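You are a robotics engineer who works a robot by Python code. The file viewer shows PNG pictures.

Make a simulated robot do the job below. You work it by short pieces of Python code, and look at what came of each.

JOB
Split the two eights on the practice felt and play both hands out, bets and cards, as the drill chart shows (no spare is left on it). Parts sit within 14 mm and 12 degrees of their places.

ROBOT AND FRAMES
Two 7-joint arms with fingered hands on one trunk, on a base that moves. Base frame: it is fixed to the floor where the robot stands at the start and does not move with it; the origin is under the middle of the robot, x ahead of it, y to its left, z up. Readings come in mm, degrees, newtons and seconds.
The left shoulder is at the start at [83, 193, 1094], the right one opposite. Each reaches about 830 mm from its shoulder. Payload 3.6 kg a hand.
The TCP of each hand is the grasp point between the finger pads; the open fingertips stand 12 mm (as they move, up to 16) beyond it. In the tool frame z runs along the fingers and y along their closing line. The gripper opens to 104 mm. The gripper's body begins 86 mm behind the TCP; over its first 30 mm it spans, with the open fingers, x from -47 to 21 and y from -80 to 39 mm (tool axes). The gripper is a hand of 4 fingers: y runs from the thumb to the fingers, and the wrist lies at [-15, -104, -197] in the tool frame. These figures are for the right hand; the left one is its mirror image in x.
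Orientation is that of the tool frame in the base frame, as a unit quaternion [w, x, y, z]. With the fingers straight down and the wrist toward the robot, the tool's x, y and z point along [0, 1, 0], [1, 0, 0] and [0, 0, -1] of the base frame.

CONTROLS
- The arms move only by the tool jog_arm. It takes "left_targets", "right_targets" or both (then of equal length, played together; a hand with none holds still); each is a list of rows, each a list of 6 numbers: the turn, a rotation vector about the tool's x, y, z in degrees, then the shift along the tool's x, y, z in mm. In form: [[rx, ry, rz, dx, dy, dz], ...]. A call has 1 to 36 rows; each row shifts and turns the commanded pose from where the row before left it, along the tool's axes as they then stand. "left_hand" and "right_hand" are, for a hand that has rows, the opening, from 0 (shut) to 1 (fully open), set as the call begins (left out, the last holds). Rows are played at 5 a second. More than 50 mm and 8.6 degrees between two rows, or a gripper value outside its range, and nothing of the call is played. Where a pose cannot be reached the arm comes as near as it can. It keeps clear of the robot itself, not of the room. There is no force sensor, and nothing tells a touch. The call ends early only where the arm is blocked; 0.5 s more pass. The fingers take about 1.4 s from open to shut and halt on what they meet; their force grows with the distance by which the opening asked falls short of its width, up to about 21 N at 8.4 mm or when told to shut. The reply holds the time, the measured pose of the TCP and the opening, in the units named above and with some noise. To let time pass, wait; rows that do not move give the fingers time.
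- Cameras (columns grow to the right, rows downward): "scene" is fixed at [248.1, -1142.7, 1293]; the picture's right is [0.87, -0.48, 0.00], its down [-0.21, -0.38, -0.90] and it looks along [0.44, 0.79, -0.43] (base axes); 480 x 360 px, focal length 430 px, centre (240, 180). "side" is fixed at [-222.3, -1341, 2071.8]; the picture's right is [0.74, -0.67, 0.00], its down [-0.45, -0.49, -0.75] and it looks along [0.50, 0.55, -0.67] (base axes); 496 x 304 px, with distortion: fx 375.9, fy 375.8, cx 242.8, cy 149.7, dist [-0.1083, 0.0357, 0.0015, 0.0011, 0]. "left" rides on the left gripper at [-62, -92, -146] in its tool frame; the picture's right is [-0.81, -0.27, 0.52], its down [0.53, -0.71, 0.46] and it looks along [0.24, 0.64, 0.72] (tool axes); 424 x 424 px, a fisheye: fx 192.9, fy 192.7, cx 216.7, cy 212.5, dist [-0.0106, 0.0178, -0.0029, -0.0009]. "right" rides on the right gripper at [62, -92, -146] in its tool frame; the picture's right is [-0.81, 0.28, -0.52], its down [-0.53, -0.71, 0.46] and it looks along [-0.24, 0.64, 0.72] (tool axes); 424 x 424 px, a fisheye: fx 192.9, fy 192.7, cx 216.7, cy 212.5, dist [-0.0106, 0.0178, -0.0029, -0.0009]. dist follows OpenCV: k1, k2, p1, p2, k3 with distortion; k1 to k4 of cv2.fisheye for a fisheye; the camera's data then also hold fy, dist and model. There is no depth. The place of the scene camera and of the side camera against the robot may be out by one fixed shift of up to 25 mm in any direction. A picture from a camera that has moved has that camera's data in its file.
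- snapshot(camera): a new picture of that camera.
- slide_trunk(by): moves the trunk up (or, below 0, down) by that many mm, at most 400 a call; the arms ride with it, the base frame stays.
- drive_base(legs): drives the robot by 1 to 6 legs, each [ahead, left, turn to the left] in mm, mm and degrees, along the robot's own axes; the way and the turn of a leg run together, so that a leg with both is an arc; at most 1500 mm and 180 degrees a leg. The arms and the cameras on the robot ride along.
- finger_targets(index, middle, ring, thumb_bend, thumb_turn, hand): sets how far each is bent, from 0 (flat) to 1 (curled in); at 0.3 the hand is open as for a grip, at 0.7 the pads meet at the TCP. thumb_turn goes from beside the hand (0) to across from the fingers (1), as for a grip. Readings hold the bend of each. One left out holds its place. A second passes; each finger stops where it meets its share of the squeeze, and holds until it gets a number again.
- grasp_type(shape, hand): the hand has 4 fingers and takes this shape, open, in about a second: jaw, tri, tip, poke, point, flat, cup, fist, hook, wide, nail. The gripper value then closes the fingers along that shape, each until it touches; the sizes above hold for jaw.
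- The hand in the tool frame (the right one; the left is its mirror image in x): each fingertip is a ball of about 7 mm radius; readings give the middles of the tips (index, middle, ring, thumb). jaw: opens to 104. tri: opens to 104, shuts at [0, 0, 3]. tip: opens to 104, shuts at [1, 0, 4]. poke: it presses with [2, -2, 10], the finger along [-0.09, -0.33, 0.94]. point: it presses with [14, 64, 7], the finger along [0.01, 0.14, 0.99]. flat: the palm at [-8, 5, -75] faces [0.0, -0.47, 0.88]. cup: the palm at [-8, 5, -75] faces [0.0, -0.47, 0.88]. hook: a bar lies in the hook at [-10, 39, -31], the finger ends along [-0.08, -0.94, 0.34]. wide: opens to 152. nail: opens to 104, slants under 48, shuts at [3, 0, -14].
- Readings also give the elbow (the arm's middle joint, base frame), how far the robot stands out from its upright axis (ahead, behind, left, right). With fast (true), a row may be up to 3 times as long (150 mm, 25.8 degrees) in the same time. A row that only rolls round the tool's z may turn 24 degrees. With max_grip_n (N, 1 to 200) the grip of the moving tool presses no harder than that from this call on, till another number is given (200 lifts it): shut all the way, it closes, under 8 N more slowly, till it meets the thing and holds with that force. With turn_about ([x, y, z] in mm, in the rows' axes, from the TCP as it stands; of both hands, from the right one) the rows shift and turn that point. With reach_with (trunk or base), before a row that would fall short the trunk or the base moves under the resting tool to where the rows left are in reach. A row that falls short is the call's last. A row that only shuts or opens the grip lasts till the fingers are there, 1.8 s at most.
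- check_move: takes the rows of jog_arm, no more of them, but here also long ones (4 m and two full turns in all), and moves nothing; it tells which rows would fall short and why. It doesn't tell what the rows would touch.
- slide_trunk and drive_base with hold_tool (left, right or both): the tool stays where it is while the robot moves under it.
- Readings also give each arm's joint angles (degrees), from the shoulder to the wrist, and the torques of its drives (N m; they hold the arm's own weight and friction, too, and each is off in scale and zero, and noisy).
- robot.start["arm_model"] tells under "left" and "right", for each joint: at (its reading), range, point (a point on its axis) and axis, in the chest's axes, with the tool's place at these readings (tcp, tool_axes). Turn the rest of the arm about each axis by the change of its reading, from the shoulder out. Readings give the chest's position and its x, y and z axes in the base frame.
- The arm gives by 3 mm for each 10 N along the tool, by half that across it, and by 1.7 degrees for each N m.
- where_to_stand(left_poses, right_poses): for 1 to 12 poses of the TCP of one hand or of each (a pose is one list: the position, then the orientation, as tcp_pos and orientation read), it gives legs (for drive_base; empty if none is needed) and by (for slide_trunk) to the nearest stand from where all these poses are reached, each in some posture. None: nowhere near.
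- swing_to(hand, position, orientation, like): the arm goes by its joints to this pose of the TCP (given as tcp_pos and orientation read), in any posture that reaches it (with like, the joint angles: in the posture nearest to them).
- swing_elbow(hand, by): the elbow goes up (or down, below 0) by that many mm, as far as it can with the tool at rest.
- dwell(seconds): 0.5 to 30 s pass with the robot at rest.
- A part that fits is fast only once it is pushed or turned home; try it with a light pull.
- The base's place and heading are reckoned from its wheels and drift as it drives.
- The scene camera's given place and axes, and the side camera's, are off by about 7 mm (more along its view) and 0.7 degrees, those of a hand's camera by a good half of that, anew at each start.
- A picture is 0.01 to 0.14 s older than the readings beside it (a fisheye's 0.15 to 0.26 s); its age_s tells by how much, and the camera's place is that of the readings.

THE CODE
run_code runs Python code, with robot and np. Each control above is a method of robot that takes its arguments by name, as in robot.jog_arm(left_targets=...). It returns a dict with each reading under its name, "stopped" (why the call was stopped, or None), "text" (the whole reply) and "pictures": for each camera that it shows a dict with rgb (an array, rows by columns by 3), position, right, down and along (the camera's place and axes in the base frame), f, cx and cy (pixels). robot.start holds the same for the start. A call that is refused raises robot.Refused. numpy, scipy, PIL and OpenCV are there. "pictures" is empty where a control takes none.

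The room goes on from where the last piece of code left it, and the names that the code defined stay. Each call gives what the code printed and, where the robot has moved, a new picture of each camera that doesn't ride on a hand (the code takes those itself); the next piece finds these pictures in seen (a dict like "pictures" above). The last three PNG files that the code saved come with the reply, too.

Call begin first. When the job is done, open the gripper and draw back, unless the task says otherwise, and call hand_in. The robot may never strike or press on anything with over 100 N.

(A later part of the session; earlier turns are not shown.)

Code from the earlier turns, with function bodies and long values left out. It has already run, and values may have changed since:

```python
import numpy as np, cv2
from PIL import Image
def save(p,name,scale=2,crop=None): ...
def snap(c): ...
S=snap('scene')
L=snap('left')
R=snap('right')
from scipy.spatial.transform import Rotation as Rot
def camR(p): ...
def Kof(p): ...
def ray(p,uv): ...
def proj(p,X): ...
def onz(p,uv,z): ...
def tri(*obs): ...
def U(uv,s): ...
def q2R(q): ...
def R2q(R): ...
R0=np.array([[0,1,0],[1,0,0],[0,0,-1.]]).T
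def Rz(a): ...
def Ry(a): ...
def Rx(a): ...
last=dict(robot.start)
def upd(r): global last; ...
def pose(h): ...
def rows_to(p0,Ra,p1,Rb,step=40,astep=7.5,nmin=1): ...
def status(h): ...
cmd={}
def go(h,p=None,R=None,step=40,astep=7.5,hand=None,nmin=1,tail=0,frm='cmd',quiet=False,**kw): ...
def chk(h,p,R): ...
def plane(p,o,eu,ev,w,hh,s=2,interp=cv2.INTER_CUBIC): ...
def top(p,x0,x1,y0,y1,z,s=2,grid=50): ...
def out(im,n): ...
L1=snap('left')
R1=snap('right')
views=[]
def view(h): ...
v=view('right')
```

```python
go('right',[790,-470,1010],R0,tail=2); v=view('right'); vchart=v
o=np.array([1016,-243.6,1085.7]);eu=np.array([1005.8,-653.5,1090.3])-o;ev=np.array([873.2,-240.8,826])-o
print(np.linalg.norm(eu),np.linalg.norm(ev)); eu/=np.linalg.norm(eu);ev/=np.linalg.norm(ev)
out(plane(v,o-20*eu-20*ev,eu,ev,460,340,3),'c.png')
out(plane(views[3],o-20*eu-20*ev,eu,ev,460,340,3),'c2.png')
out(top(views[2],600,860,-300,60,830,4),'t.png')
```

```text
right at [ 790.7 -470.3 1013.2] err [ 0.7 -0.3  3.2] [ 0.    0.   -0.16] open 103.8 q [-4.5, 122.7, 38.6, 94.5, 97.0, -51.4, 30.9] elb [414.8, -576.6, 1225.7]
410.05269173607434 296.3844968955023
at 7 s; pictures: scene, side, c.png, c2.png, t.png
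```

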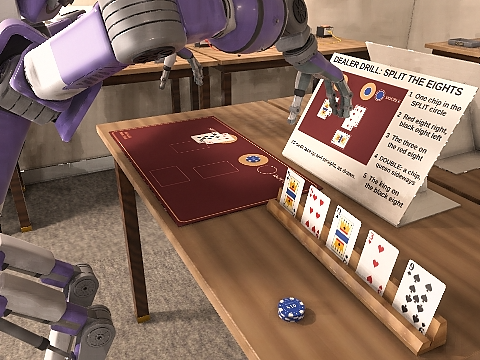

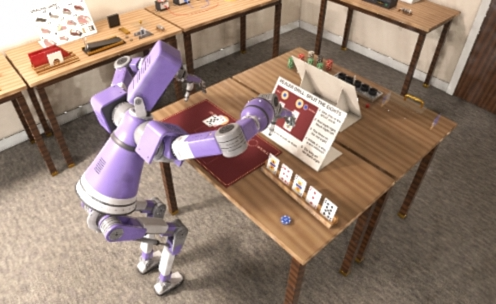

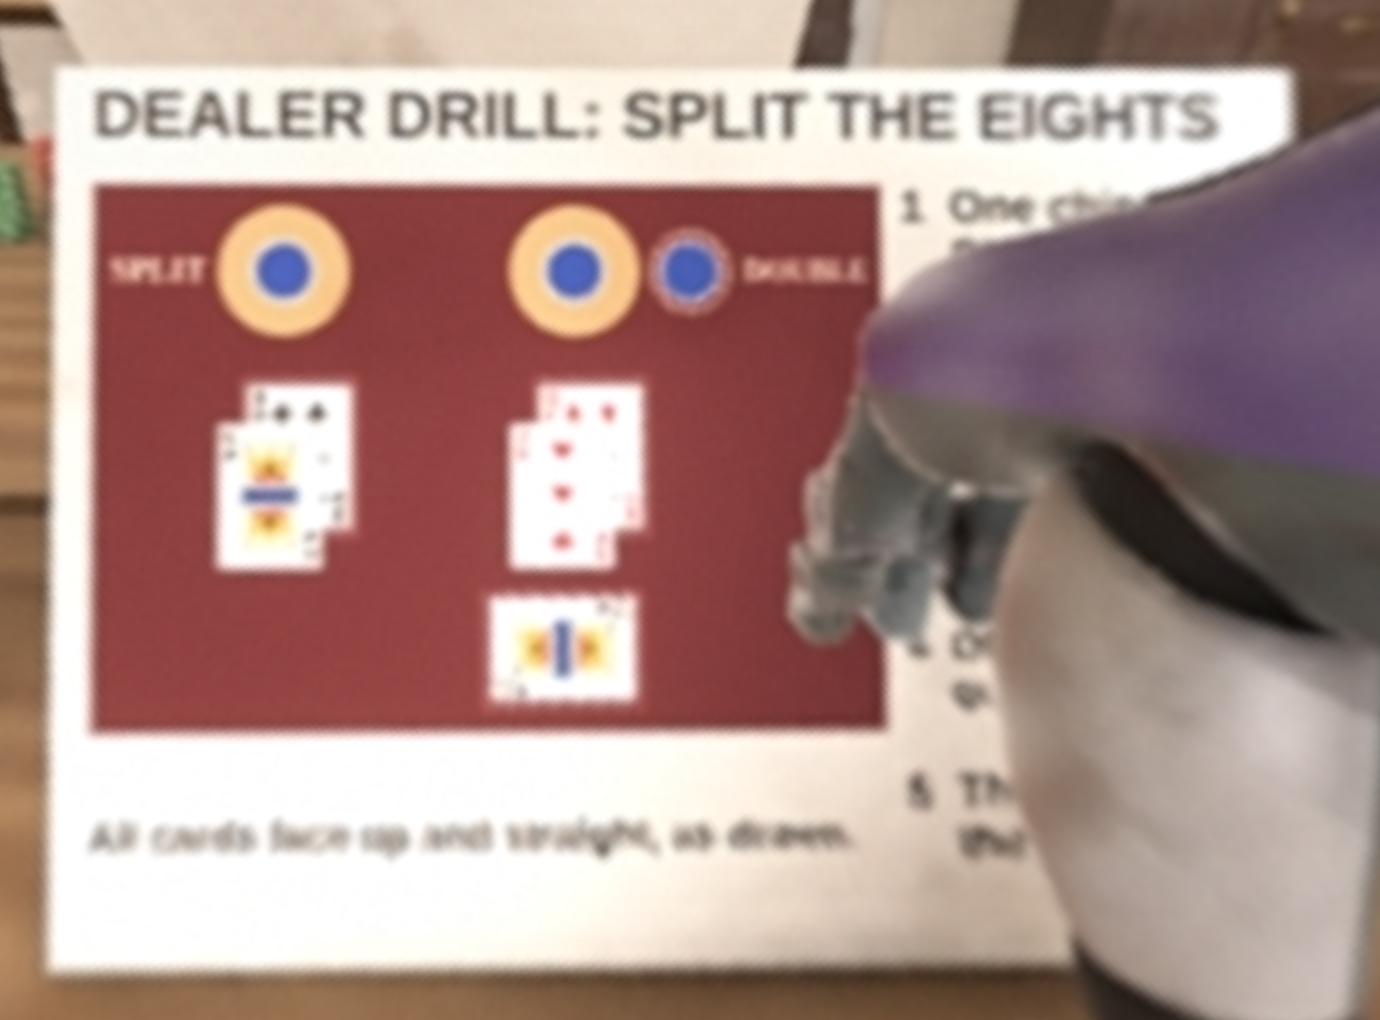

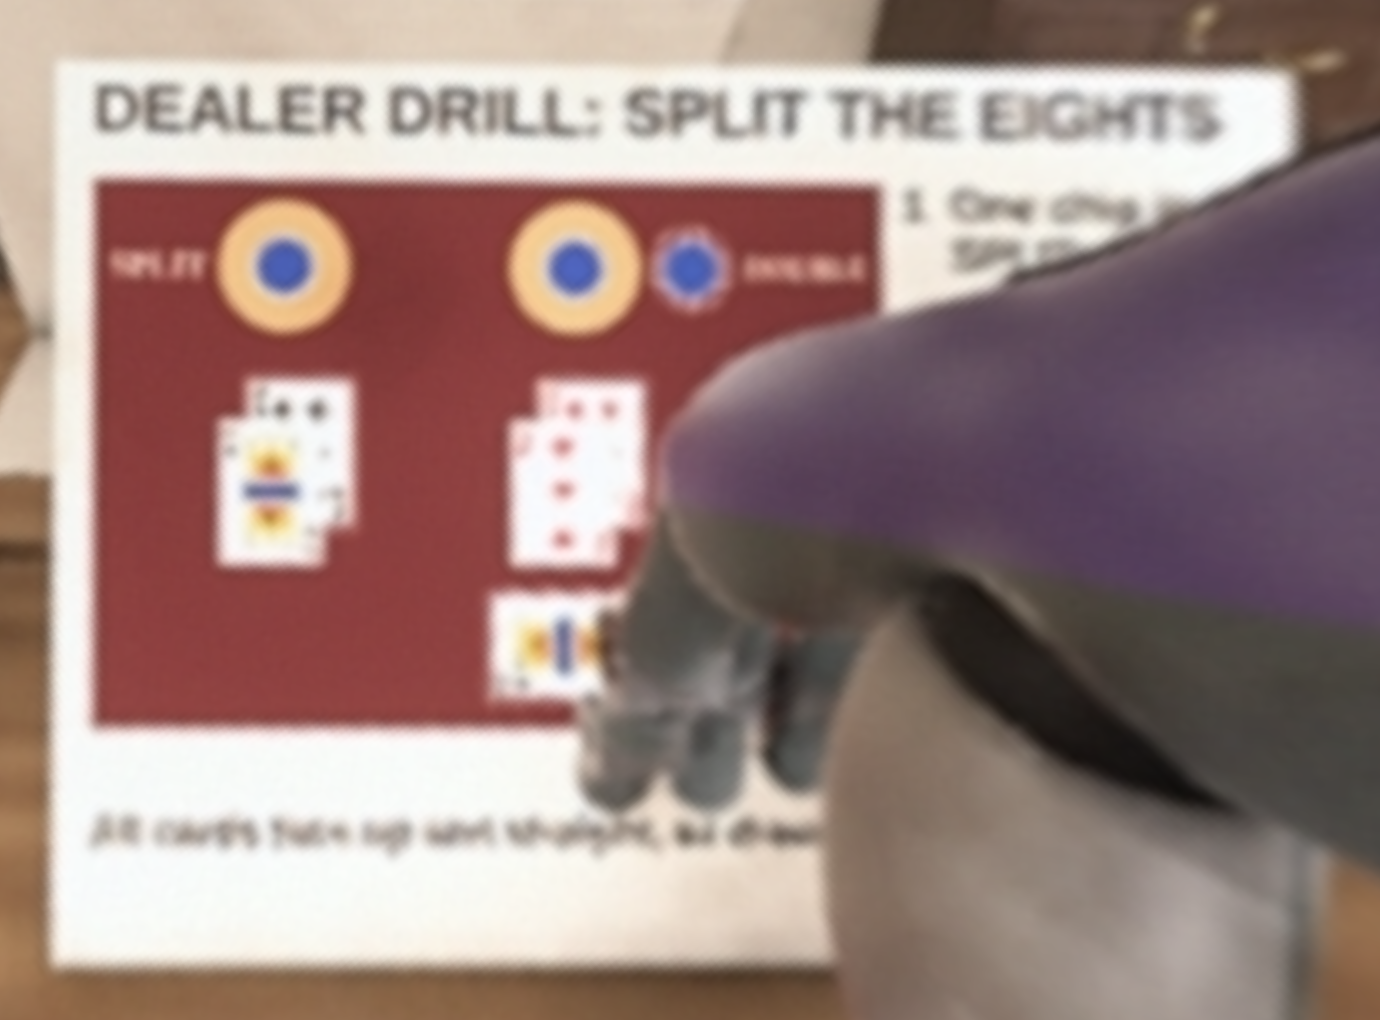

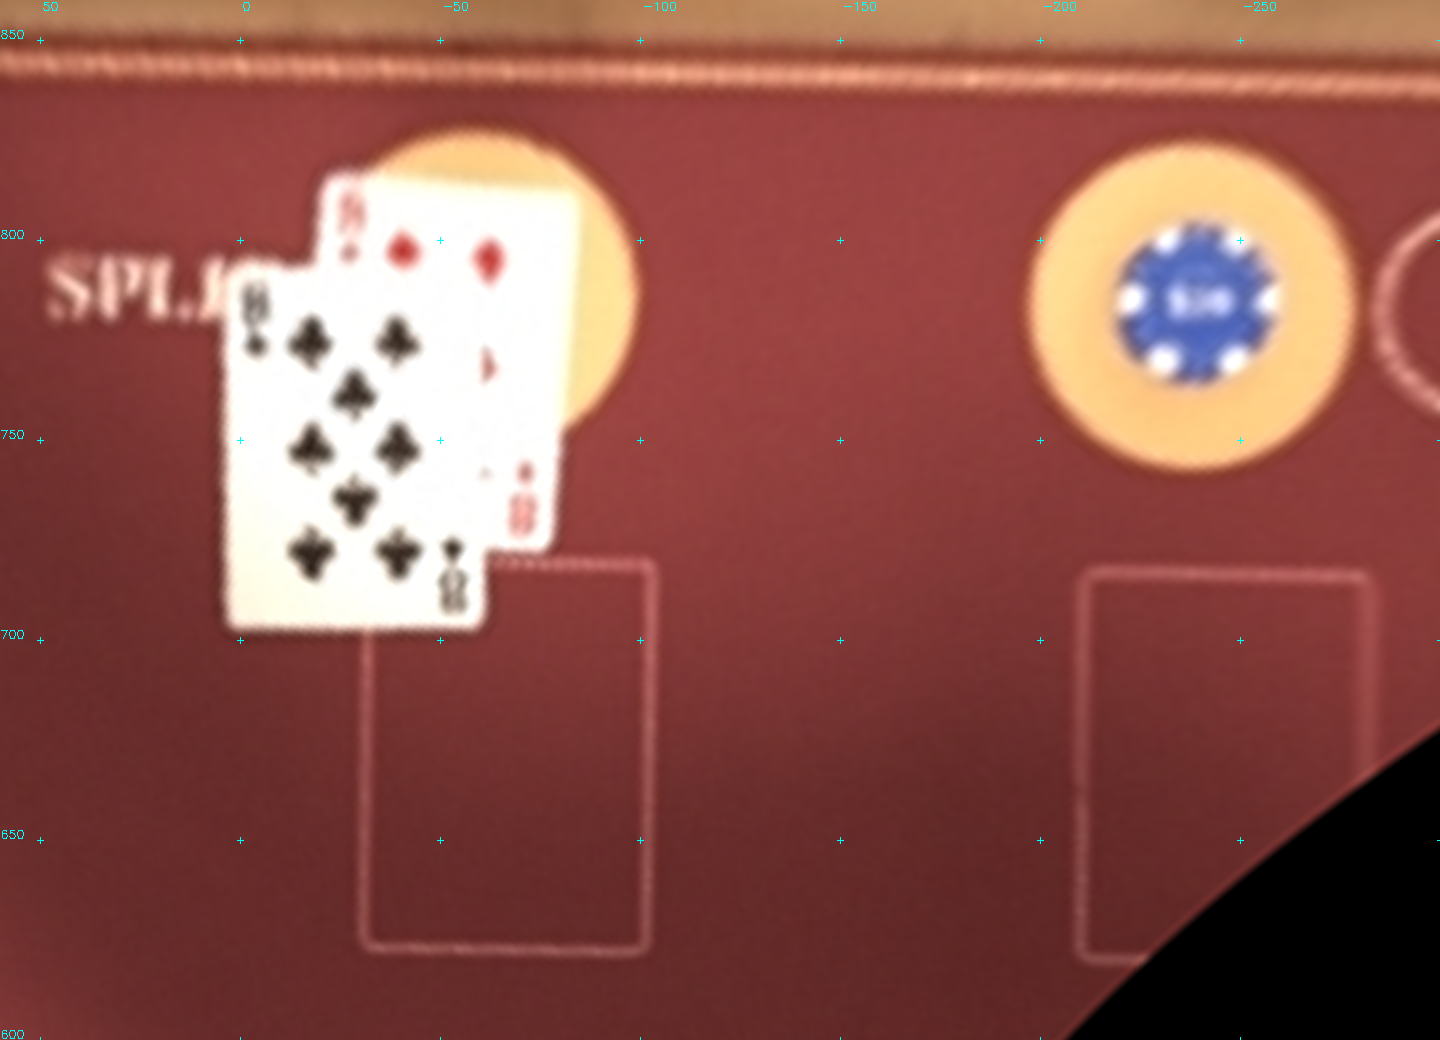

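```python
go('left',[620,200,1020],R0,tail=1)
ims=[]
for P,Rr in [([700,-330,1000],Rz(25)@R0),([660,-300,920],Rz(25)@R0),([620,-250,900],Rz(55)@R0),([680,-180,910],Rz(35)@R0),([640,-320,910],Rz(0)@R0),([640,-300,940],Rz(20)@Ry(-25)@R0),([650,-280,940],Rz(-20)@Ry(10)@R0)]:
    r=go('right',P,Rr,tail=3)
    if r['stopped']: break
    v=view('right'); ims.append(v['rgb'])
while len(ims)%4: ims.append(ims[0]*0)
out(np.vstack([np.hstack(ims[i:i+4]) for i in range(0,len(ims),4)]),'m.png')
```

```text
left at [ 620.5  199.2 1022.3] err [ 0.5 -0.8  2.3] [ 0.08  0.08 -0.24] open 103.8 q [131.3, 91.4, -69.6, 130.5, -95.0, 83.1, -140.6] elb [301.4, 373.3, 1105.1]
right at [ 704.4 -328.5  999.4] err [ 4.4  1.5 -0.6] [-0.1   0.06  0.07] open 103.8 q [-2.3, 121.4, 43.4, 119.3, 95.8, -47.7, 30.6] elb [402.1, -579.3, 1230.5]
right at [ 662.5 -297.8  920. ] err [2.5 2.2 0. ] [-0.1   0.06  0.07] open 103.8 q [-9.4, 121.0, 39.5, 132.8, 71.2, -43.0, 54.0] elb [418.8, -581.6, 1208.9]
right at [ 622.9 -245.9  900. ] err [2.9 4.1 0. ] [ 0.18 -0.18  0.09] open 103.8 q [-12.9, 125.0, 38.9, 133.4, 87.1, -28.9, 19.1] elb [437.1, -567.7, 1211.7]
right at [ 682.6 -178.2  908.5] err [ 2.6  1.8 -1.5] [ 0.    0.   -0.03] open 103.8 q [-24.6, 141.5, 54.6, 124.8, 67.9, -41.3, 62.9] elb [507.6, -493.6, 1222.7]
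right at [ 639.9 -319.5  908.1] err [-0.1  0.5 -1.9] [-0.16  0.   -0.08] open 103.8 q [-15.3, 119.1, 46.7, 141.6, 58.7, -65.0, 86.8] elb [422.3, -586.4, 1189.6]
right at [ 642.4 -313.8  914.3] err [  2.4 -13.8 -25.7] [ -3.9   20.05 -15.53] open 103.8 q [-14.9, 116.3, 46.2, 143.7, 53.0, -62.7, 85.2] elb [415.5, -592.6, 1181.5]
right at [ 656.  -297.7  909.6] err [  6.  -17.7 -30.4] [ -3.64  20.1  -15.58] open 103.8 q [-26.8, 141.5, 58.7, 109.8, 99.5, -85.7, 96.5] elb [516.3, -498.6, 1210.5]
at 19 s; pictures: scene, side, m.png
```

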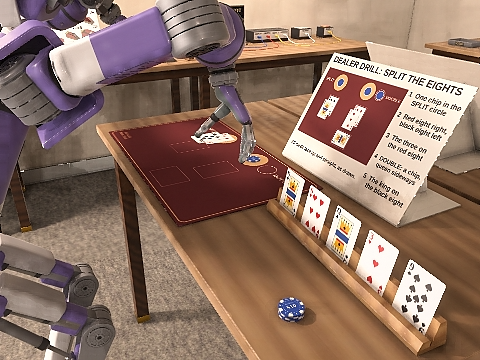

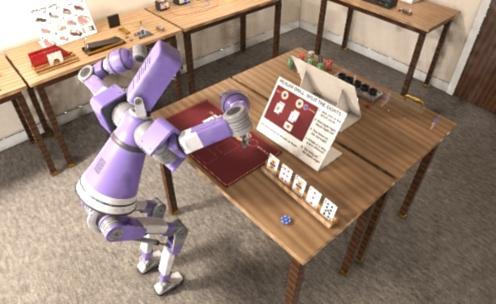

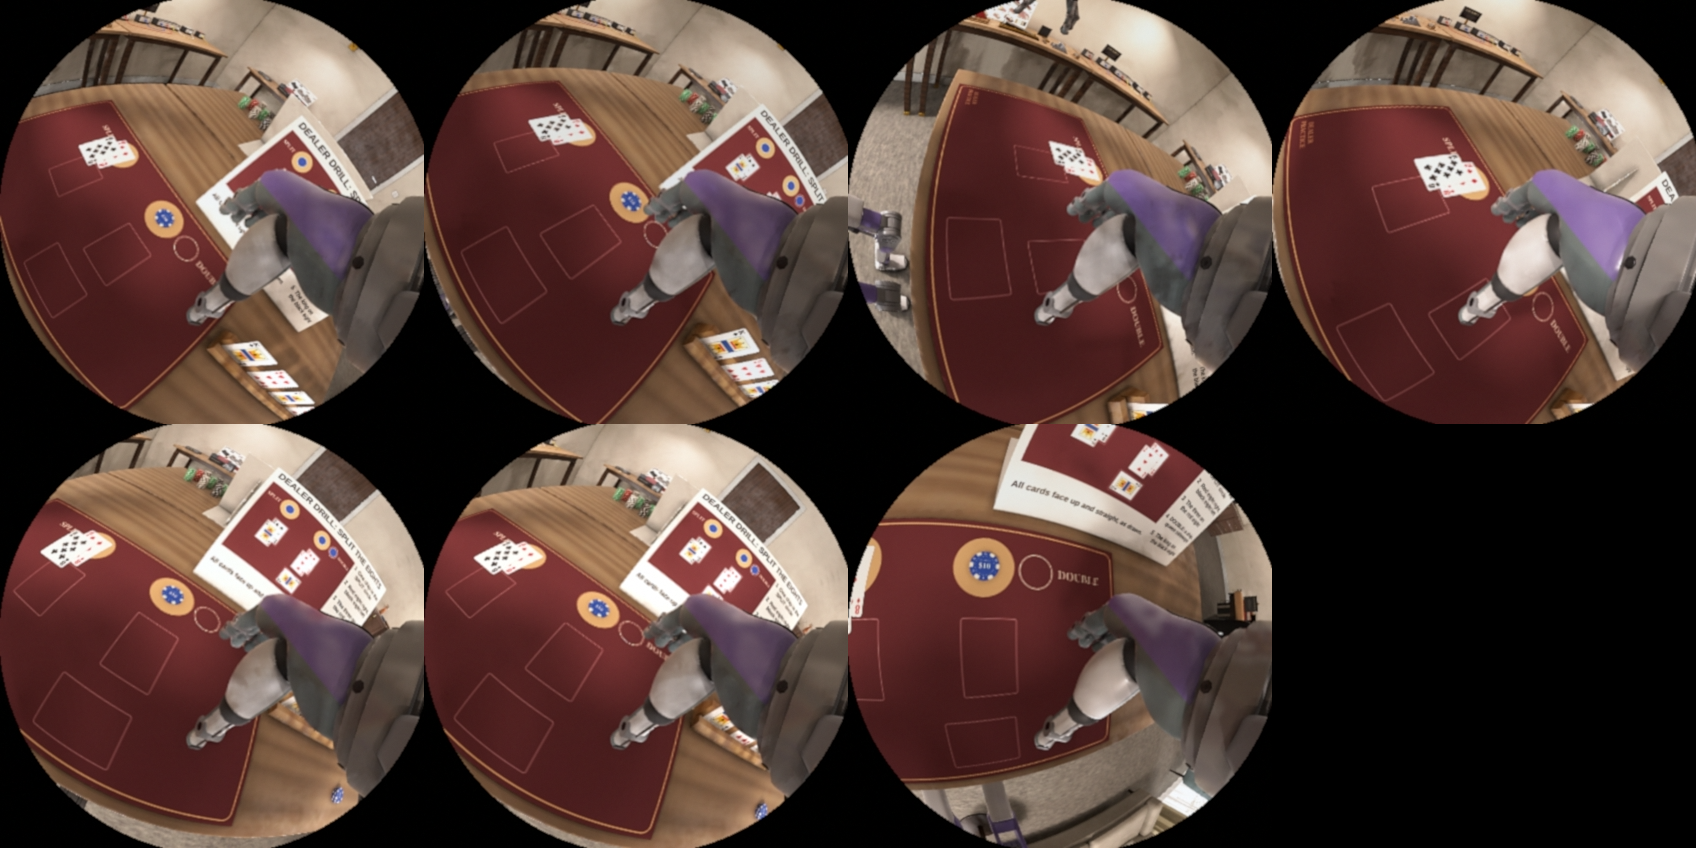

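```python
print(last['text'])
AM=robot.start['arm_model']
def fk(h,q,chest=None,full=False):
    m=AM[h]; R=np.eye(3); t=np.zeros(3); pts=[]; axs=[]
    for i in range(7):
        a=np.array(m['axis'][i]);a/=np.linalg.norm(a);p=np.array(m['point'][i])
        pts.append(R@p+t); axs.append(R@a)
        Ri=Rot.from_rotvec(a*np.radians(q[i]-m['at'][i])).as_matrix()
        t=t+R@(p-Ri@p); R=R@Ri
    P=R@np.array(m['tcp'])+t; Rt=R@np.array(m['tool_axes']).T
    cp,cR=chest if chest is not None else (np.array(last['chest position']),np.array(last['chest axes']).T)
    if full: return cp+cR@P,cR@Rt,np.array(pts)@cR.T+cp,np.array(axs)@cR.T
    return cp+cR@P,cR@Rt
for h in('left','right'):
    P,Rr,pts,_=fk(h,last[h+'_joint angles'],full=True); print(P,pose(h)[0],Rot.from_matrix(Rr@pose(h)[1].T).as_rotvec(degrees=True),pts[3],last[h+'_elbow'])
def go(h,p=None,R=None,step=40,astep=7.5,hand=None,nmin=1,tail=1,quiet=False,check=True,**kw):
    p0,Ra=pose(h)
    p=p0 if p is None else np.array(p,float); R=Ra if R is None else R
    rows=rows_to(p0,Ra,p,R,step,astep,nmin)+[[0.]*6]*tail
    assert len(rows)<=36,len(rows)
    if check:
        c=robot.check_move(**{h+'_targets':rows})
        if not c['text'].startswith('every row is in reach'): raise RuntimeError(c['text'])
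    a={h+'_targets':rows}
    if hand is not None: a[h+'_hand']=hand
    r=upd(robot.jog_arm(**a,**kw))
    pm,Rm=pose(h)
    if not quiet: print(h,'at',pm,'err',(pm-p).round(1),Rot.from_matrix(Rm@R.T).as_rotvec(degrees=True).round(2),'open',last[h+'_opening'],'q',last[h+'_joint angles'],'elb',last[h+'_elbow'])
    if np.linalg.norm(pm-p)>8 or r.get('stopped'): raise RuntimeError('off: '+r['text'][:300])
    return r
for i in range(5):
    upd(robot.dwell(seconds=0.5)); print(last['right_tcp_pos'],last['right_orientation'],last['chest position'],last['right_fingertips'])
```

```text
time_s: 19.3
left_tcp_pos: [620.4, 199.3, 1023.1]
left_orientation: [-0.001, 0.708, 0.706, 0.0]
left_opening: 103.8
left_shape: jaw
left_bend: [0.3, 0.3, 0.3, 0.3, 0.97]
left_fingertips: [[-5.9, 57.9, 3.1], [10.1, 59.0, 3.9], [28.8, 59.9, 0.0], [-0.1, -58.7, 2.0]]
left_joint angles: [131.3, 91.2, -69.6, 130.4, -95.0, 83.3, -140.4]
left_joint torques: [3.99, -1.11, 4.44, -1.79, -0.45, -0.59, 0.05]
left_elbow: [302.9, 377.0, 1107.0]
right_tcp_pos: [656.0, -297.7, 909.6]
right_orientation: [-0.15, 0.866, 0.433, -0.199]
right_opening: 103.8
right_shape: jaw
right_bend: [0.3, 0.3, 0.3, 0.3, 0.97]
right_fingertips: [[6.4, 57.8, 2.1], [-11.2, 59.1, 4.5], [-27.9, 58.5, -0.5], [0.3, -59.0, 1.8]]
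right_joint angles: [-26.8, 141.5, 58.7, 109.8, 99.5, -85.7, 96.5]
right_joint torques: [14.26, 1.48, 5.66, -1.91, -0.31, -0.14, -0.01]
right_elbow: [516.3, -498.6, 1210.5]
right joints allow a turn about the tool's z of: [30.0, -170.0]
trunk travel left (down, up): [-325.0, 211.0]
robot x, y, heading: [200.2, -131.6, 0.0]
stands out: [534.0, 280.0, 571.0, 441.0]
chest position: [266.1, -129.6, 1103.2]
chest axes: [[0.8381, -0.0016, -0.5455], [0.002, 1.0, 0.0001], [0.5455, -0.0011, 0.8381]]
[ 619.49493962  200.13040042 1022.73151436] [ 620.4  199.3 1023.1] [-0.05675986 -0.06634709  0.05843134] [ 303.01224565  375.44748979 1105.38866616] [302.9, 377.0, 1107.0]
[ 656.1931736  -297.06654172  909.70801255] [ 656.  -297.7  909.6] [ 0.08378838  0.04029481 -0.14734693] [ 514.31416169 -497.46097509 1209.53974874] [516.3, -498.6, 1210.5]
[656.1, -297.7, 909.6] [-0.15, 0.866, 0.433, -0.199] [266.1, -129.5, 1103.2] [[6.4, 57.8, 2.1], [-11.2, 59.1, 4.5], [-27.9, 58.5, -0.5], [0.3, -59.0, 1.8]]
[656.1, -297.8, 909.6] [-0.15, 0.867, 0.432, -0.198] [266.1, -129.5, 1103.2] [[6.4, 57.8, 2.1], [-11.2, 59.1, 4.5], [-27.9, 58.5, -0.5], [0.3, -59.0, 1.8]]
[656.1, -297.8, 909.6] [-0.15, 0.867, 0.432, -0.198] [266.1, -129.5, 1103.2] [[6.4, 57.8, 2.1], [-11.2, 59.1, 4.5], [-27.9, 58.5, -0.5], [0.3, -59.0, 1.8]]
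[656.1, -297.7, 909.6] [-0.15, 0.867, 0.432, -0.198] [266.1, -129.5, 1103.2] [[6.4, 57.8, 2.1], [-11.2, 59.1, 4.5], [-27.9, 58.5, -0.5], [0.3, -59.0, 1.8]]
[656.1, -297.7, 909.6] [-0.15, 0.867, 0.432, -0.198] [266.1, -129.5, 1103.2] [[6.4, 57.8, 2.1], [-11.2, 59.1, 4.5], [-27.9, 58.5, -0.5], [0.3, -59.0, 1.8]]
at 22 s; pictures: scene, side
```

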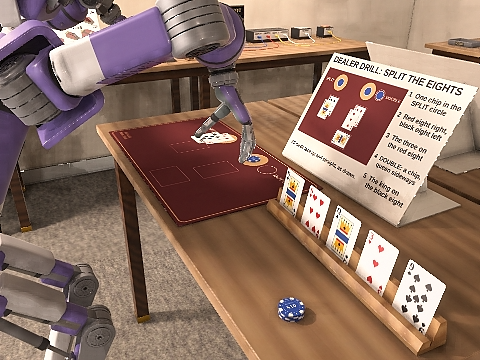

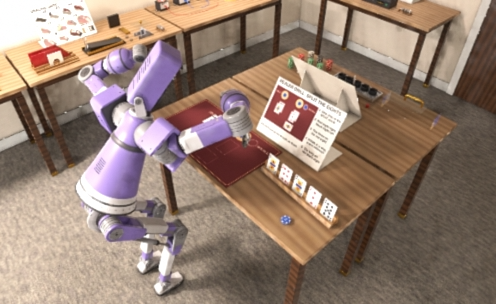

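```python
go('right',[680,-330,1000],Rz(-10)@Ry(15)@R0,tail=2); view('right')
go('right',[640,-560,1040],R0,tail=2); view('right')
ims=[]
for P,Rr in [([700,60,990],Rz(-20)@R0),([700,30,920],Rz(-20)@R0),([660,-20,910],Rz(-55)@R0),([700,-100,920],Rz(-30)@R0),([670,-20,920],Rz(25)@Ry(25)@R0),([720,-130,1000],Rz(0)@Ry(15)@R0)]:
    try: go('left',P,Rr,tail=2)
    except RuntimeError as e: print(e); continue
    v=view('left'); ims.append(v['rgb'])
ims+=[views[-len(ims)-1]['rgb'],views[-len(ims)-2]['rgb']]
while len(ims)%4: ims.append(ims[0]*0)
out(np.vstack([np.hstack(ims[i:i+4]) for i in range(0,len(ims),4)]),'m.png')
```

```text
right at [ 681.  -332.5  999. ] err [ 1.  -2.5 -1. ] [ 0.15 -0.17  0.08] open 103.8 q [-17.3, 125.3, 64.9, 116.2, 92.9, -79.3, 68.3] elb [443.7, -560.8, 1214.0]
right at [ 639.5 -558.6 1041.4] err [-0.5  1.4  1.4] [0.16 0.16 0.  ] open 103.8 q [-2.8, 86.1, 66.8, 111.6, 87.1, -84.9, 18.0] elb [293.9, -637.9, 1091.4]
left at [699.4  60.5 986.4] err [-0.6  0.5 -3.6] [-0.09 -0.07  0.05] open 103.8 q [123.4, 65.6, -73.5, 123.2, -103.4, 74.9, -140.8] elb [439.2, 336.5, 1110.3]
left at [699.7  29.7 921.4] err [-0.3 -0.3  1.4] [-0.12 -0.23  0.05] open 103.8 q [115.5, 61.9, -77.6, 126.2, -115.8, 70.4, -132.8] elb [454.0, 324.9, 1081.1]
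left at [660.5 -18.8 910.3] err [0.5 1.2 0.3] [-0.25  0.04 -0.09] open 103.8 q [114.5, 60.4, -78.6, 124.6, -97.0, 59.2, -169.7] elb [461.3, 319.7, 1076.9]
left at [ 700.7 -100.6  919.4] err [ 0.7 -0.6 -0.6] [0.5  0.29 0.41] open 103.8 q [117.7, 39.7, -80.4, 120.3, -118.9, 74.6, -127.2] elb [541.4, 238.1, 1079.3]
left at [668.5 -21.  918. ] err [-1.5 -1.  -2. ] [-0.3  -0.32 -0.24] open 103.8 q [119.2, 42.0, -78.1, 113.4, -100.8, 100.5, -85.9] elb [533.2, 250.4, 1093.1]
left at [ 721.1 -127.8  999.6] err [ 1.1  2.2 -0.4] [0.34 0.27 0.12] open 103.8 q [129.9, 21.2, -76.2, 96.1, -103.2, 100.0, -107.8] elb [581.8, 147.4, 1137.2]
at 34 s; pictures: scene, side, m.png
```

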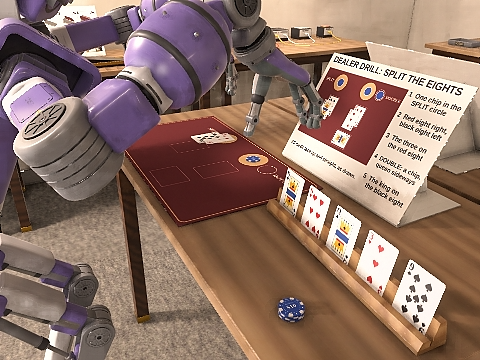

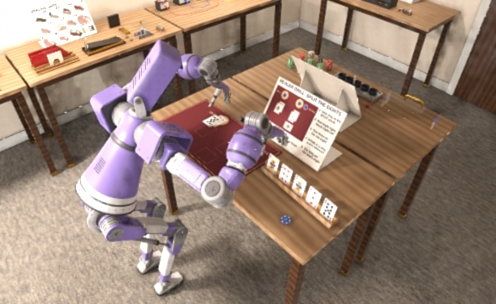

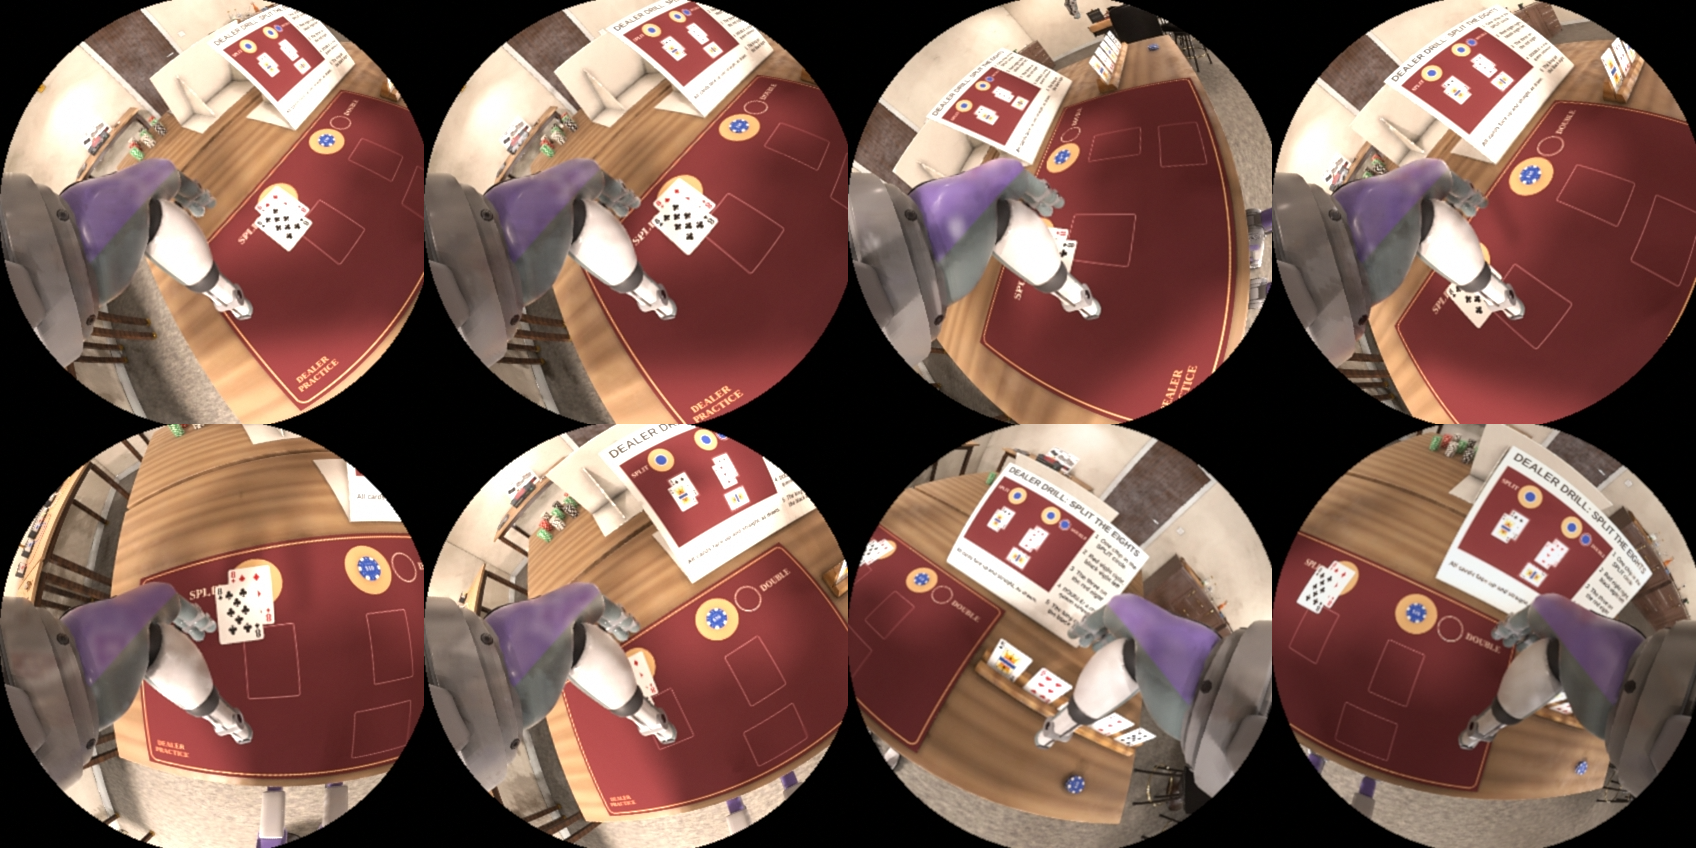

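```python
from scipy.optimize import least_squares
from scipy.ndimage import map_coordinates
CAL={'left':np.zeros(6),'right':np.zeros(6)}
def cal(p,c=None):
    c=CAL[p['hand']] if c is None else c
    q=dict(p); Rc=camR(p); q['position']=p['position']+Rc@c[:3]
    Rn=Rc@Rot.from_rotvec(c[3:],degrees=True).as_matrix(); q['right'],q['down'],q['along']=Rn.T
    return q
# felt frame: origin at the double ring, u=+x, v=+y
FP=np.array([781,-309,-1.2,830.])
GM=np.array([-115.,241, -114,61, -231,76, 48,35.5, 25])  # Lbox, Rbox, Qbox, halfL, halfW, ring r
def f2b(uv,F=None):
    F=FP if F is None else F
    uv=np.array(uv,float).reshape(-1,2); c,s=np.cos(np.radians(F[2])),np.sin(np.radians(F[2]))
    return np.c_[F[0]+c*uv[:,0]-s*uv[:,1],F[1]+s*uv[:,0]+c*uv[:,1],np.full(len(uv),F[3])]
def b2f(X,F=None):
    F=FP if F is None else F
    X=np.array(X,float); X=X.reshape(-1,X.shape[-1]); c,s=np.cos(np.radians(F[2])),np.sin(np.radians(F[2])); dx=X[:,0]-F[0];dy=X[:,1]-F[1]
    return np.c_[c*dx+s*dy,-s*dx+c*dy]
def samples(G):
    P=[];N=[]
    for k in range(3):
        c=G[2*k:2*k+2]; hu,hv=(G[6],G[7]) if k<2 else (G[7],G[6])
        for sg in(-1,1):
            for t in np.linspace(-.75,.75,7):
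                P.append(c+[sg*hu,t*hv]);N.append([sg,0]);P.append(c+[t*hu,sg*hv]);N.append([0,sg])
    for a in np.radians(np.arange(0,360,15)):
        if abs(a-np.pi/2)<0.8 or abs(a-1.5*np.pi)<0.3: continue
        n=np.array([np.cos(a),np.sin(a)]);P.append(G[8]*n);N.append(n)
    return np.array(P),np.array(N,float)
def detect(p,w=8,F=None):
    q=cal(p);P,N=samples(GM);T=np.c_[-N[:,1],N[:,0]]
    s=np.arange(-w-4,w+4.01,0.25); tt=np.linspace(-4,4,7)
    uv=P[:,None,None]+s[None,:,None,None]*N[:,None,None]+tt[None,None,:,None]*T[:,None,None]
    m=proj(q,f2b(uv.reshape(-1,2),F)); im=p['rgb'].astype(float)
    col=np.stack([map_coordinates(im[...,c],[m[:,1],m[:,0]],order=3) for c in range(3)],-1).reshape(len(P),len(s),len(tt),3).mean(2)
    idx=[];px=[]
    for i in range(len(P)):
        g=col[i,:,1]+0.5*col[i,:,0]; j=np.argmax(g)
        if j<14 or j>len(s)-15: continue
        ok=all(c[0]>1.6*c[1] and c[0]>40 and c[0]>1.4*c[2] for c in(col[i,0],col[i,-1],col[i,j-14],col[i,j+14]))
        base=max(g[j-14],g[j+14]); 
        if not ok or g[j]-base<8 or abs(g[j-14]-g[j+14])>0.6*(g[j]-base): continue
        ww=np.clip(g[j-14:j+15]-(base+0.35*(g[j]-base)),0,None); s0=(ww*s[j-14:j+15]).sum()/ww.sum()
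        u=proj(q,f2b(P[i]+s0*N[i],F))[0]
        if np.hypot(u[0]-212,u[1]-212)>205: continue
        idx.append(i);px.append(u)
    return np.array(idx,int),np.array(px).reshape(-1,2)
def lres(p,det,c,F,G):
    P,N=samples(G);q=cal(p,c);X=onz(q,det[1],F[3]);uv=b2f(X,F)
    d=np.linalg.norm(X-q['position'],axis=1)
    return ((uv-P[det[0]])*N[det[0]]).sum(1)*250/d
for it,w in enumerate([10,6,4]):
    dets=[detect(p,w) for p in views]
    def res(x):
        C={'left':x[:6],'right':x[6:12]}
        r=[lres(p,d,C[p['hand']],x[12:16],x[16:]) for p,d in zip(views,dets) if len(d[0])]
        return np.concatenate(r+[x[:3]/4,x[6:9]/4,x[3:6]/.4,x[9:12]/.4])
    sol=least_squares(res,np.r_[CAL['left'],CAL['right'],FP,GM],loss='soft_l1',f_scale=.5);x=sol.x
    CAL={'left':x[:6],'right':x[6:12]};FP=x[12:16];GM=x[16:]
    print([len(d[0]) for d in dets],np.std(sol.fun)); print(CAL['left'].round(2),CAL['right'].round(2),FP.round(2),GM.round(2))
print([(p['hand'][0],round(float(np.sqrt(np.mean(lres(p,d,CAL[p['hand']],FP,GM)**2))),2)) for p,d in zip(views,dets) if len(d[0])])
```

```text
[88, 76, 52, 63, 29, 89, 76, 69, 79, 78, 86, 81, 90, 48, 73, 69, 92, 81, 73, 81] 0.6771190325012534
[-2.56 -0.54  6.88 -0.49  0.11  0.24] [ 0.93 -5.83  2.26 -0.02 -0.04  0.34] [ 784.21 -304.82   -0.97  824.86] [-114.49  240.82 -114.65   61.13 -232.61   79.05   48.42   35.44   23.95]
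[88, 83, 52, 64, 29, 92, 85, 75, 81, 92, 90, 82, 92, 54, 72, 69, 92, 80, 74, 82] 0.6776283606331821
[-2.53 -0.4   6.9  -0.47  0.11  0.24] [ 0.85 -5.65  2.15  0.01 -0.02  0.33] [ 784.18 -305.05   -0.96  824.8 ] [-114.43  241.1  -114.63   61.36 -232.6    79.27   48.44   35.46   24.13]
[88, 84, 52, 64, 29, 92, 85, 76, 81, 92, 90, 82, 92, 55, 72, 69, 92, 79, 74, 83] 0.6680279415761279
[-2.55 -0.39  6.94 -0.47  0.12  0.24] [ 0.85 -5.66  2.14  0.01 -0.02  0.33] [ 784.2  -305.08   -0.96  824.81] [-114.44  241.15 -114.64   61.4  -232.61   79.31   48.44   35.47   24.13]
[('l', 0.27), ('r', 0.25), ('l', 0.29), ('r', 0.58), ('r', 0.43), ('r', 0.26), ('r', 1.1), ('r', 0.32), ('r', 0.6), ('r', 1.36), ('r', 0.83), ('r', 0.35), ('r', 0.4), ('r', 0.48), ('l', 0.55), ('l', 0.54), ('l', 0.45), ('l', 1.35), ('l', 0.36), ('l', 0.26)]
at 34 s; pictures: none, as the robot has not moved
```

```python
def look(h,wait=0.5):
    if wait: upd(robot.dwell(seconds=wait))
    return cal(view(h))
go('left',[680,120,1030],R0,tail=1)
ims=[]
va=[]
for P,Rr in [([600,-700,1020],R0),([560,-760,960],Rz(-20)@R0),([520,-780,890],Rz(-20)@R0)]:
    try: go('right',P,Rr,tail=1)
    except RuntimeError as e: print(e); continue
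    v=look('right'); va.append(v); ims.append(cv2.resize(v['rgb'],None,fx=2,fy=2,interpolation=cv2.INTER_CUBIC))
for i,im in enumerate(ims): out(im,f'm{i}.png')
```

```text
left at [ 680.3  115.2 1030.3] err [ 0.3 -4.8  0.3] [-0.08 -0.24  0.  ] open 103.8 q [126.1, 69.6, -65.2, 125.3, -103.5, 90.4, -126.8] elb [413.4, 344.3, 1115.0]
right at [ 600.6 -698.3 1020.4] err [0.6 1.7 0.4] [-0.24 -0.08  0.16] open 103.8 q [1.1, 77.7, 68.5, 91.3, 85.6, -89.2, -10.5] elb [270.9, -636.5, 1054.6]
right at [ 558.7 -761.6  962.8] err [-1.3 -1.6  2.8] [ 0.29 -0.22 -0.11] open 103.8 q [-2.4, 67.3, 70.6, 92.8, 71.5, -85.2, -1.7] elb [237.3, -621.7, 1011.1]
right at [ 521.  -780.6  888.6] err [ 1.  -0.6 -1.4] [ 0.23 -0.12  0.05] open 103.8 q [-3.3, 57.1, 68.7, 92.7, 69.4, -79.5, -10.4] elb [201.6, -599.9, 973.7]
at 41 s; pictures: scene, side, m0.png, m1.png, m2.png
```

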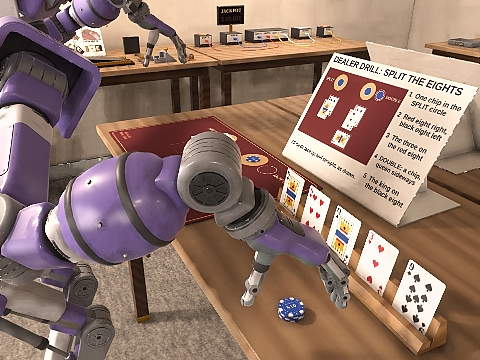

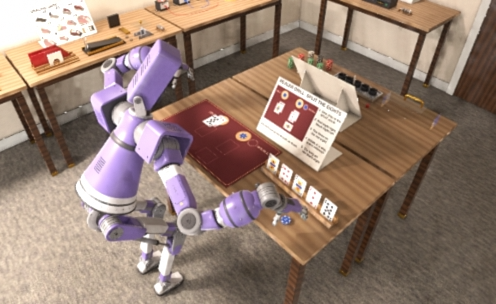

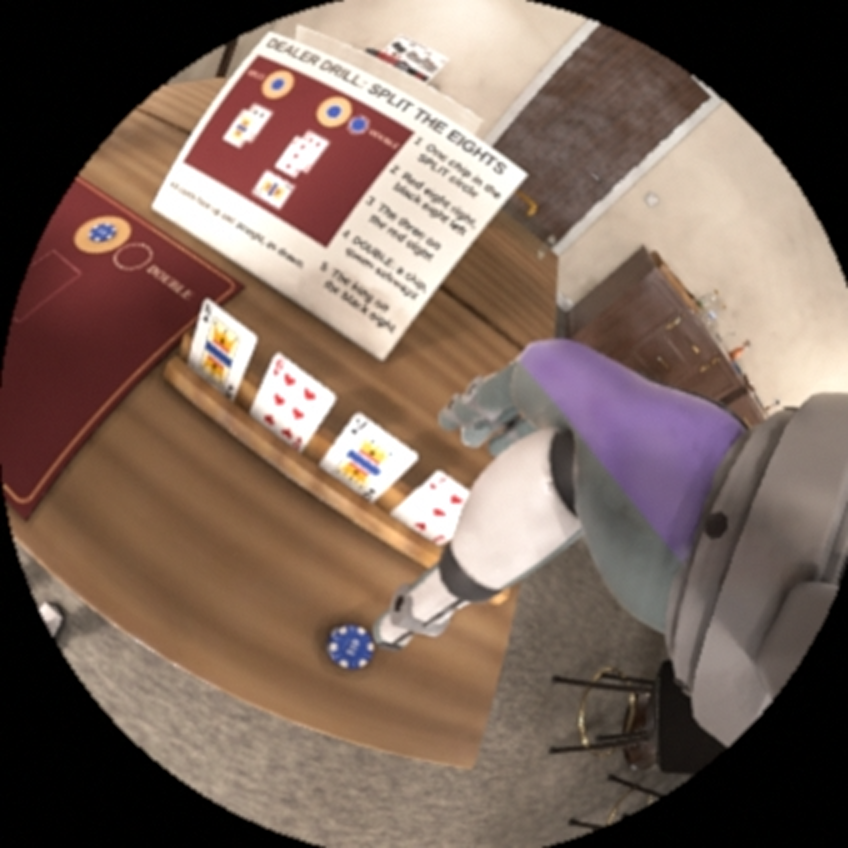

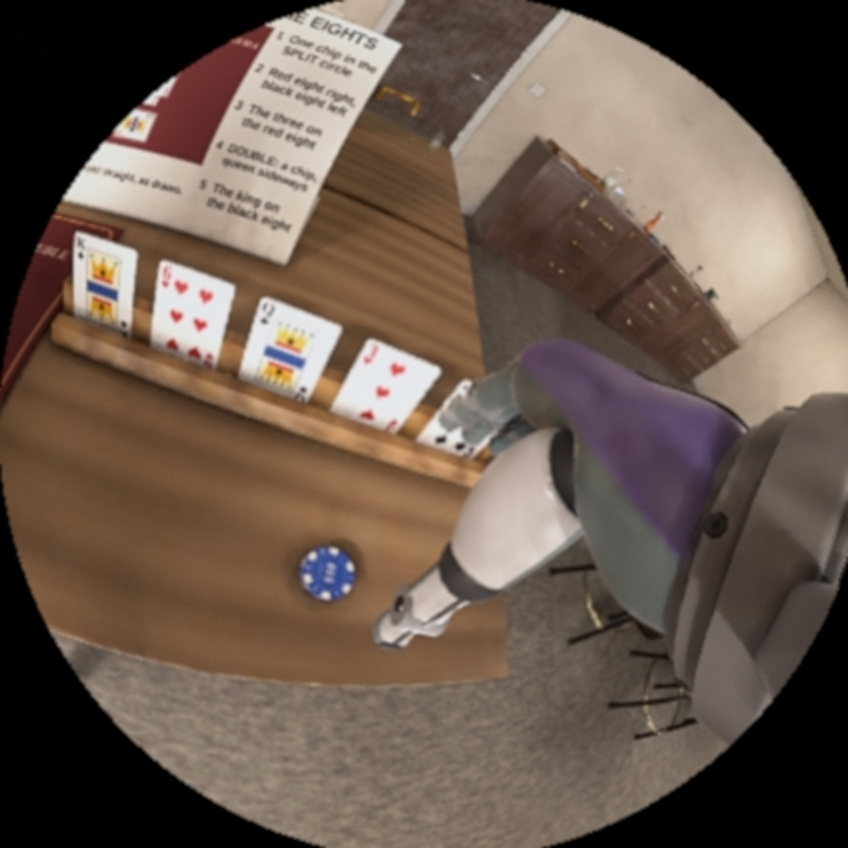

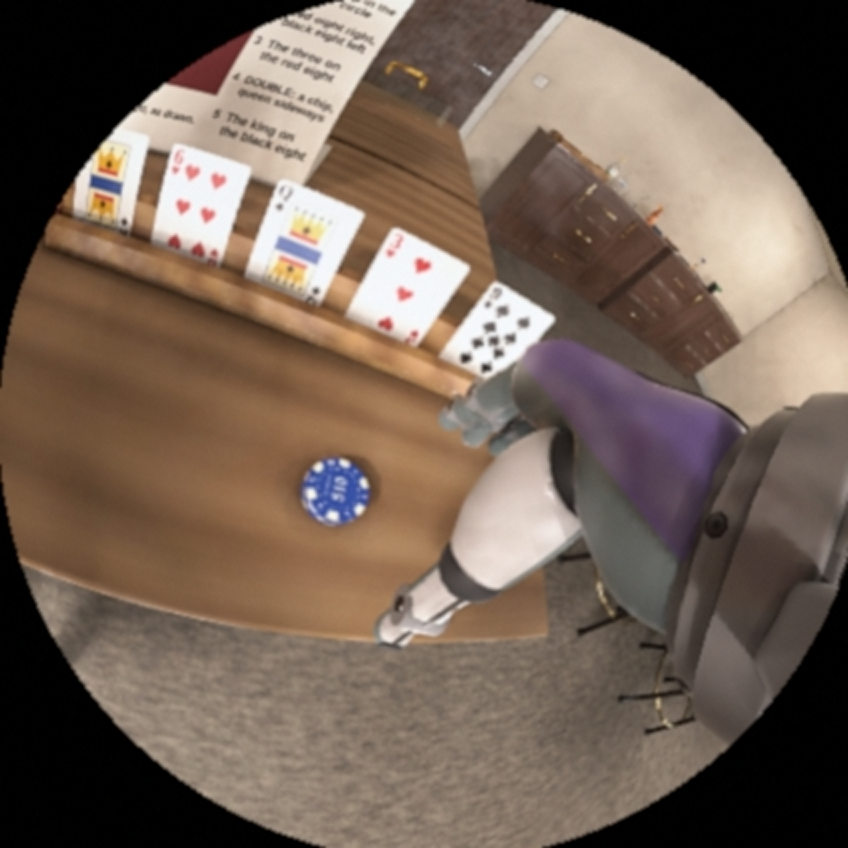

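```python
A,B,C=va
obs=dict(
 KTL=[(A,(205,297)),(B,(76,232))],KTR=[(A,(258,338)),(B,(138,250)),(C,(150,134))],
 STL=[(A,(275,351)),(B,(161,260)),(C,(172,143))],STR=[(A,(337,394)),(B,(236,282)),(C,(252,166))],
 QTL=[(A,(356,411)),(B,(261,296)),(C,(280,179))],QTR=[(A,(419,455)),(B,(343,325)),(C,(365,211))],
 TTL=[(A,(437,470)),(B,(368,338)),(C,(393,227))],TTR=[(B,(442,369)),(C,(471,267))],
 NTL=[(B,(464,378)),(C,(496,280))],
 chip=[(A,(351,647)),(B,(328,573)),(C,(337,490))])
PT={}
for n,o in obs.items():
    PT[n]=tri(*[(p,U(uv,2)) for p,uv in o]); print(n,PT[n])
save(S,'a.png',16,(268,290,316,330))
save(S,'b.png',6,(260,160,460,360))
save(C,'c.png',12,(140,218,200,275))
```

```text
KTL (array([ 729.8, -476.2,  903.7]), [0.6, 0.6])
KTR (array([ 713.3, -548.8,  917.1]), [1.0, 1.0, 0.7])
STL (array([ 714.9, -567.4,  912.9]), [1.1, 1.9, 1.1])
STR (array([ 712.6, -631.2,  914. ]), [0.7, 0.5, 0.4])
QTL (array([ 709.6, -652.9,  912.1]), [0.8, 1.3, 0.7])
QTR (array([ 703.4, -716.6,  915.7]), [0.7, 0.9, 0.5])
TTL (array([ 701.8, -738.1,  913.3]), [0.7, 1.0, 0.6])
TTR (array([ 692.8, -799.9,  916.6]), [0.0, 0.0])
NTL (array([ 691.2, -820.8,  917.4]), [0.6, 0.6])
chip (array([ 546.2, -749.8,  831. ]), [0.8, 0.8, 0.1])
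at 41 s; pictures: a.png, b.png, c.png
```

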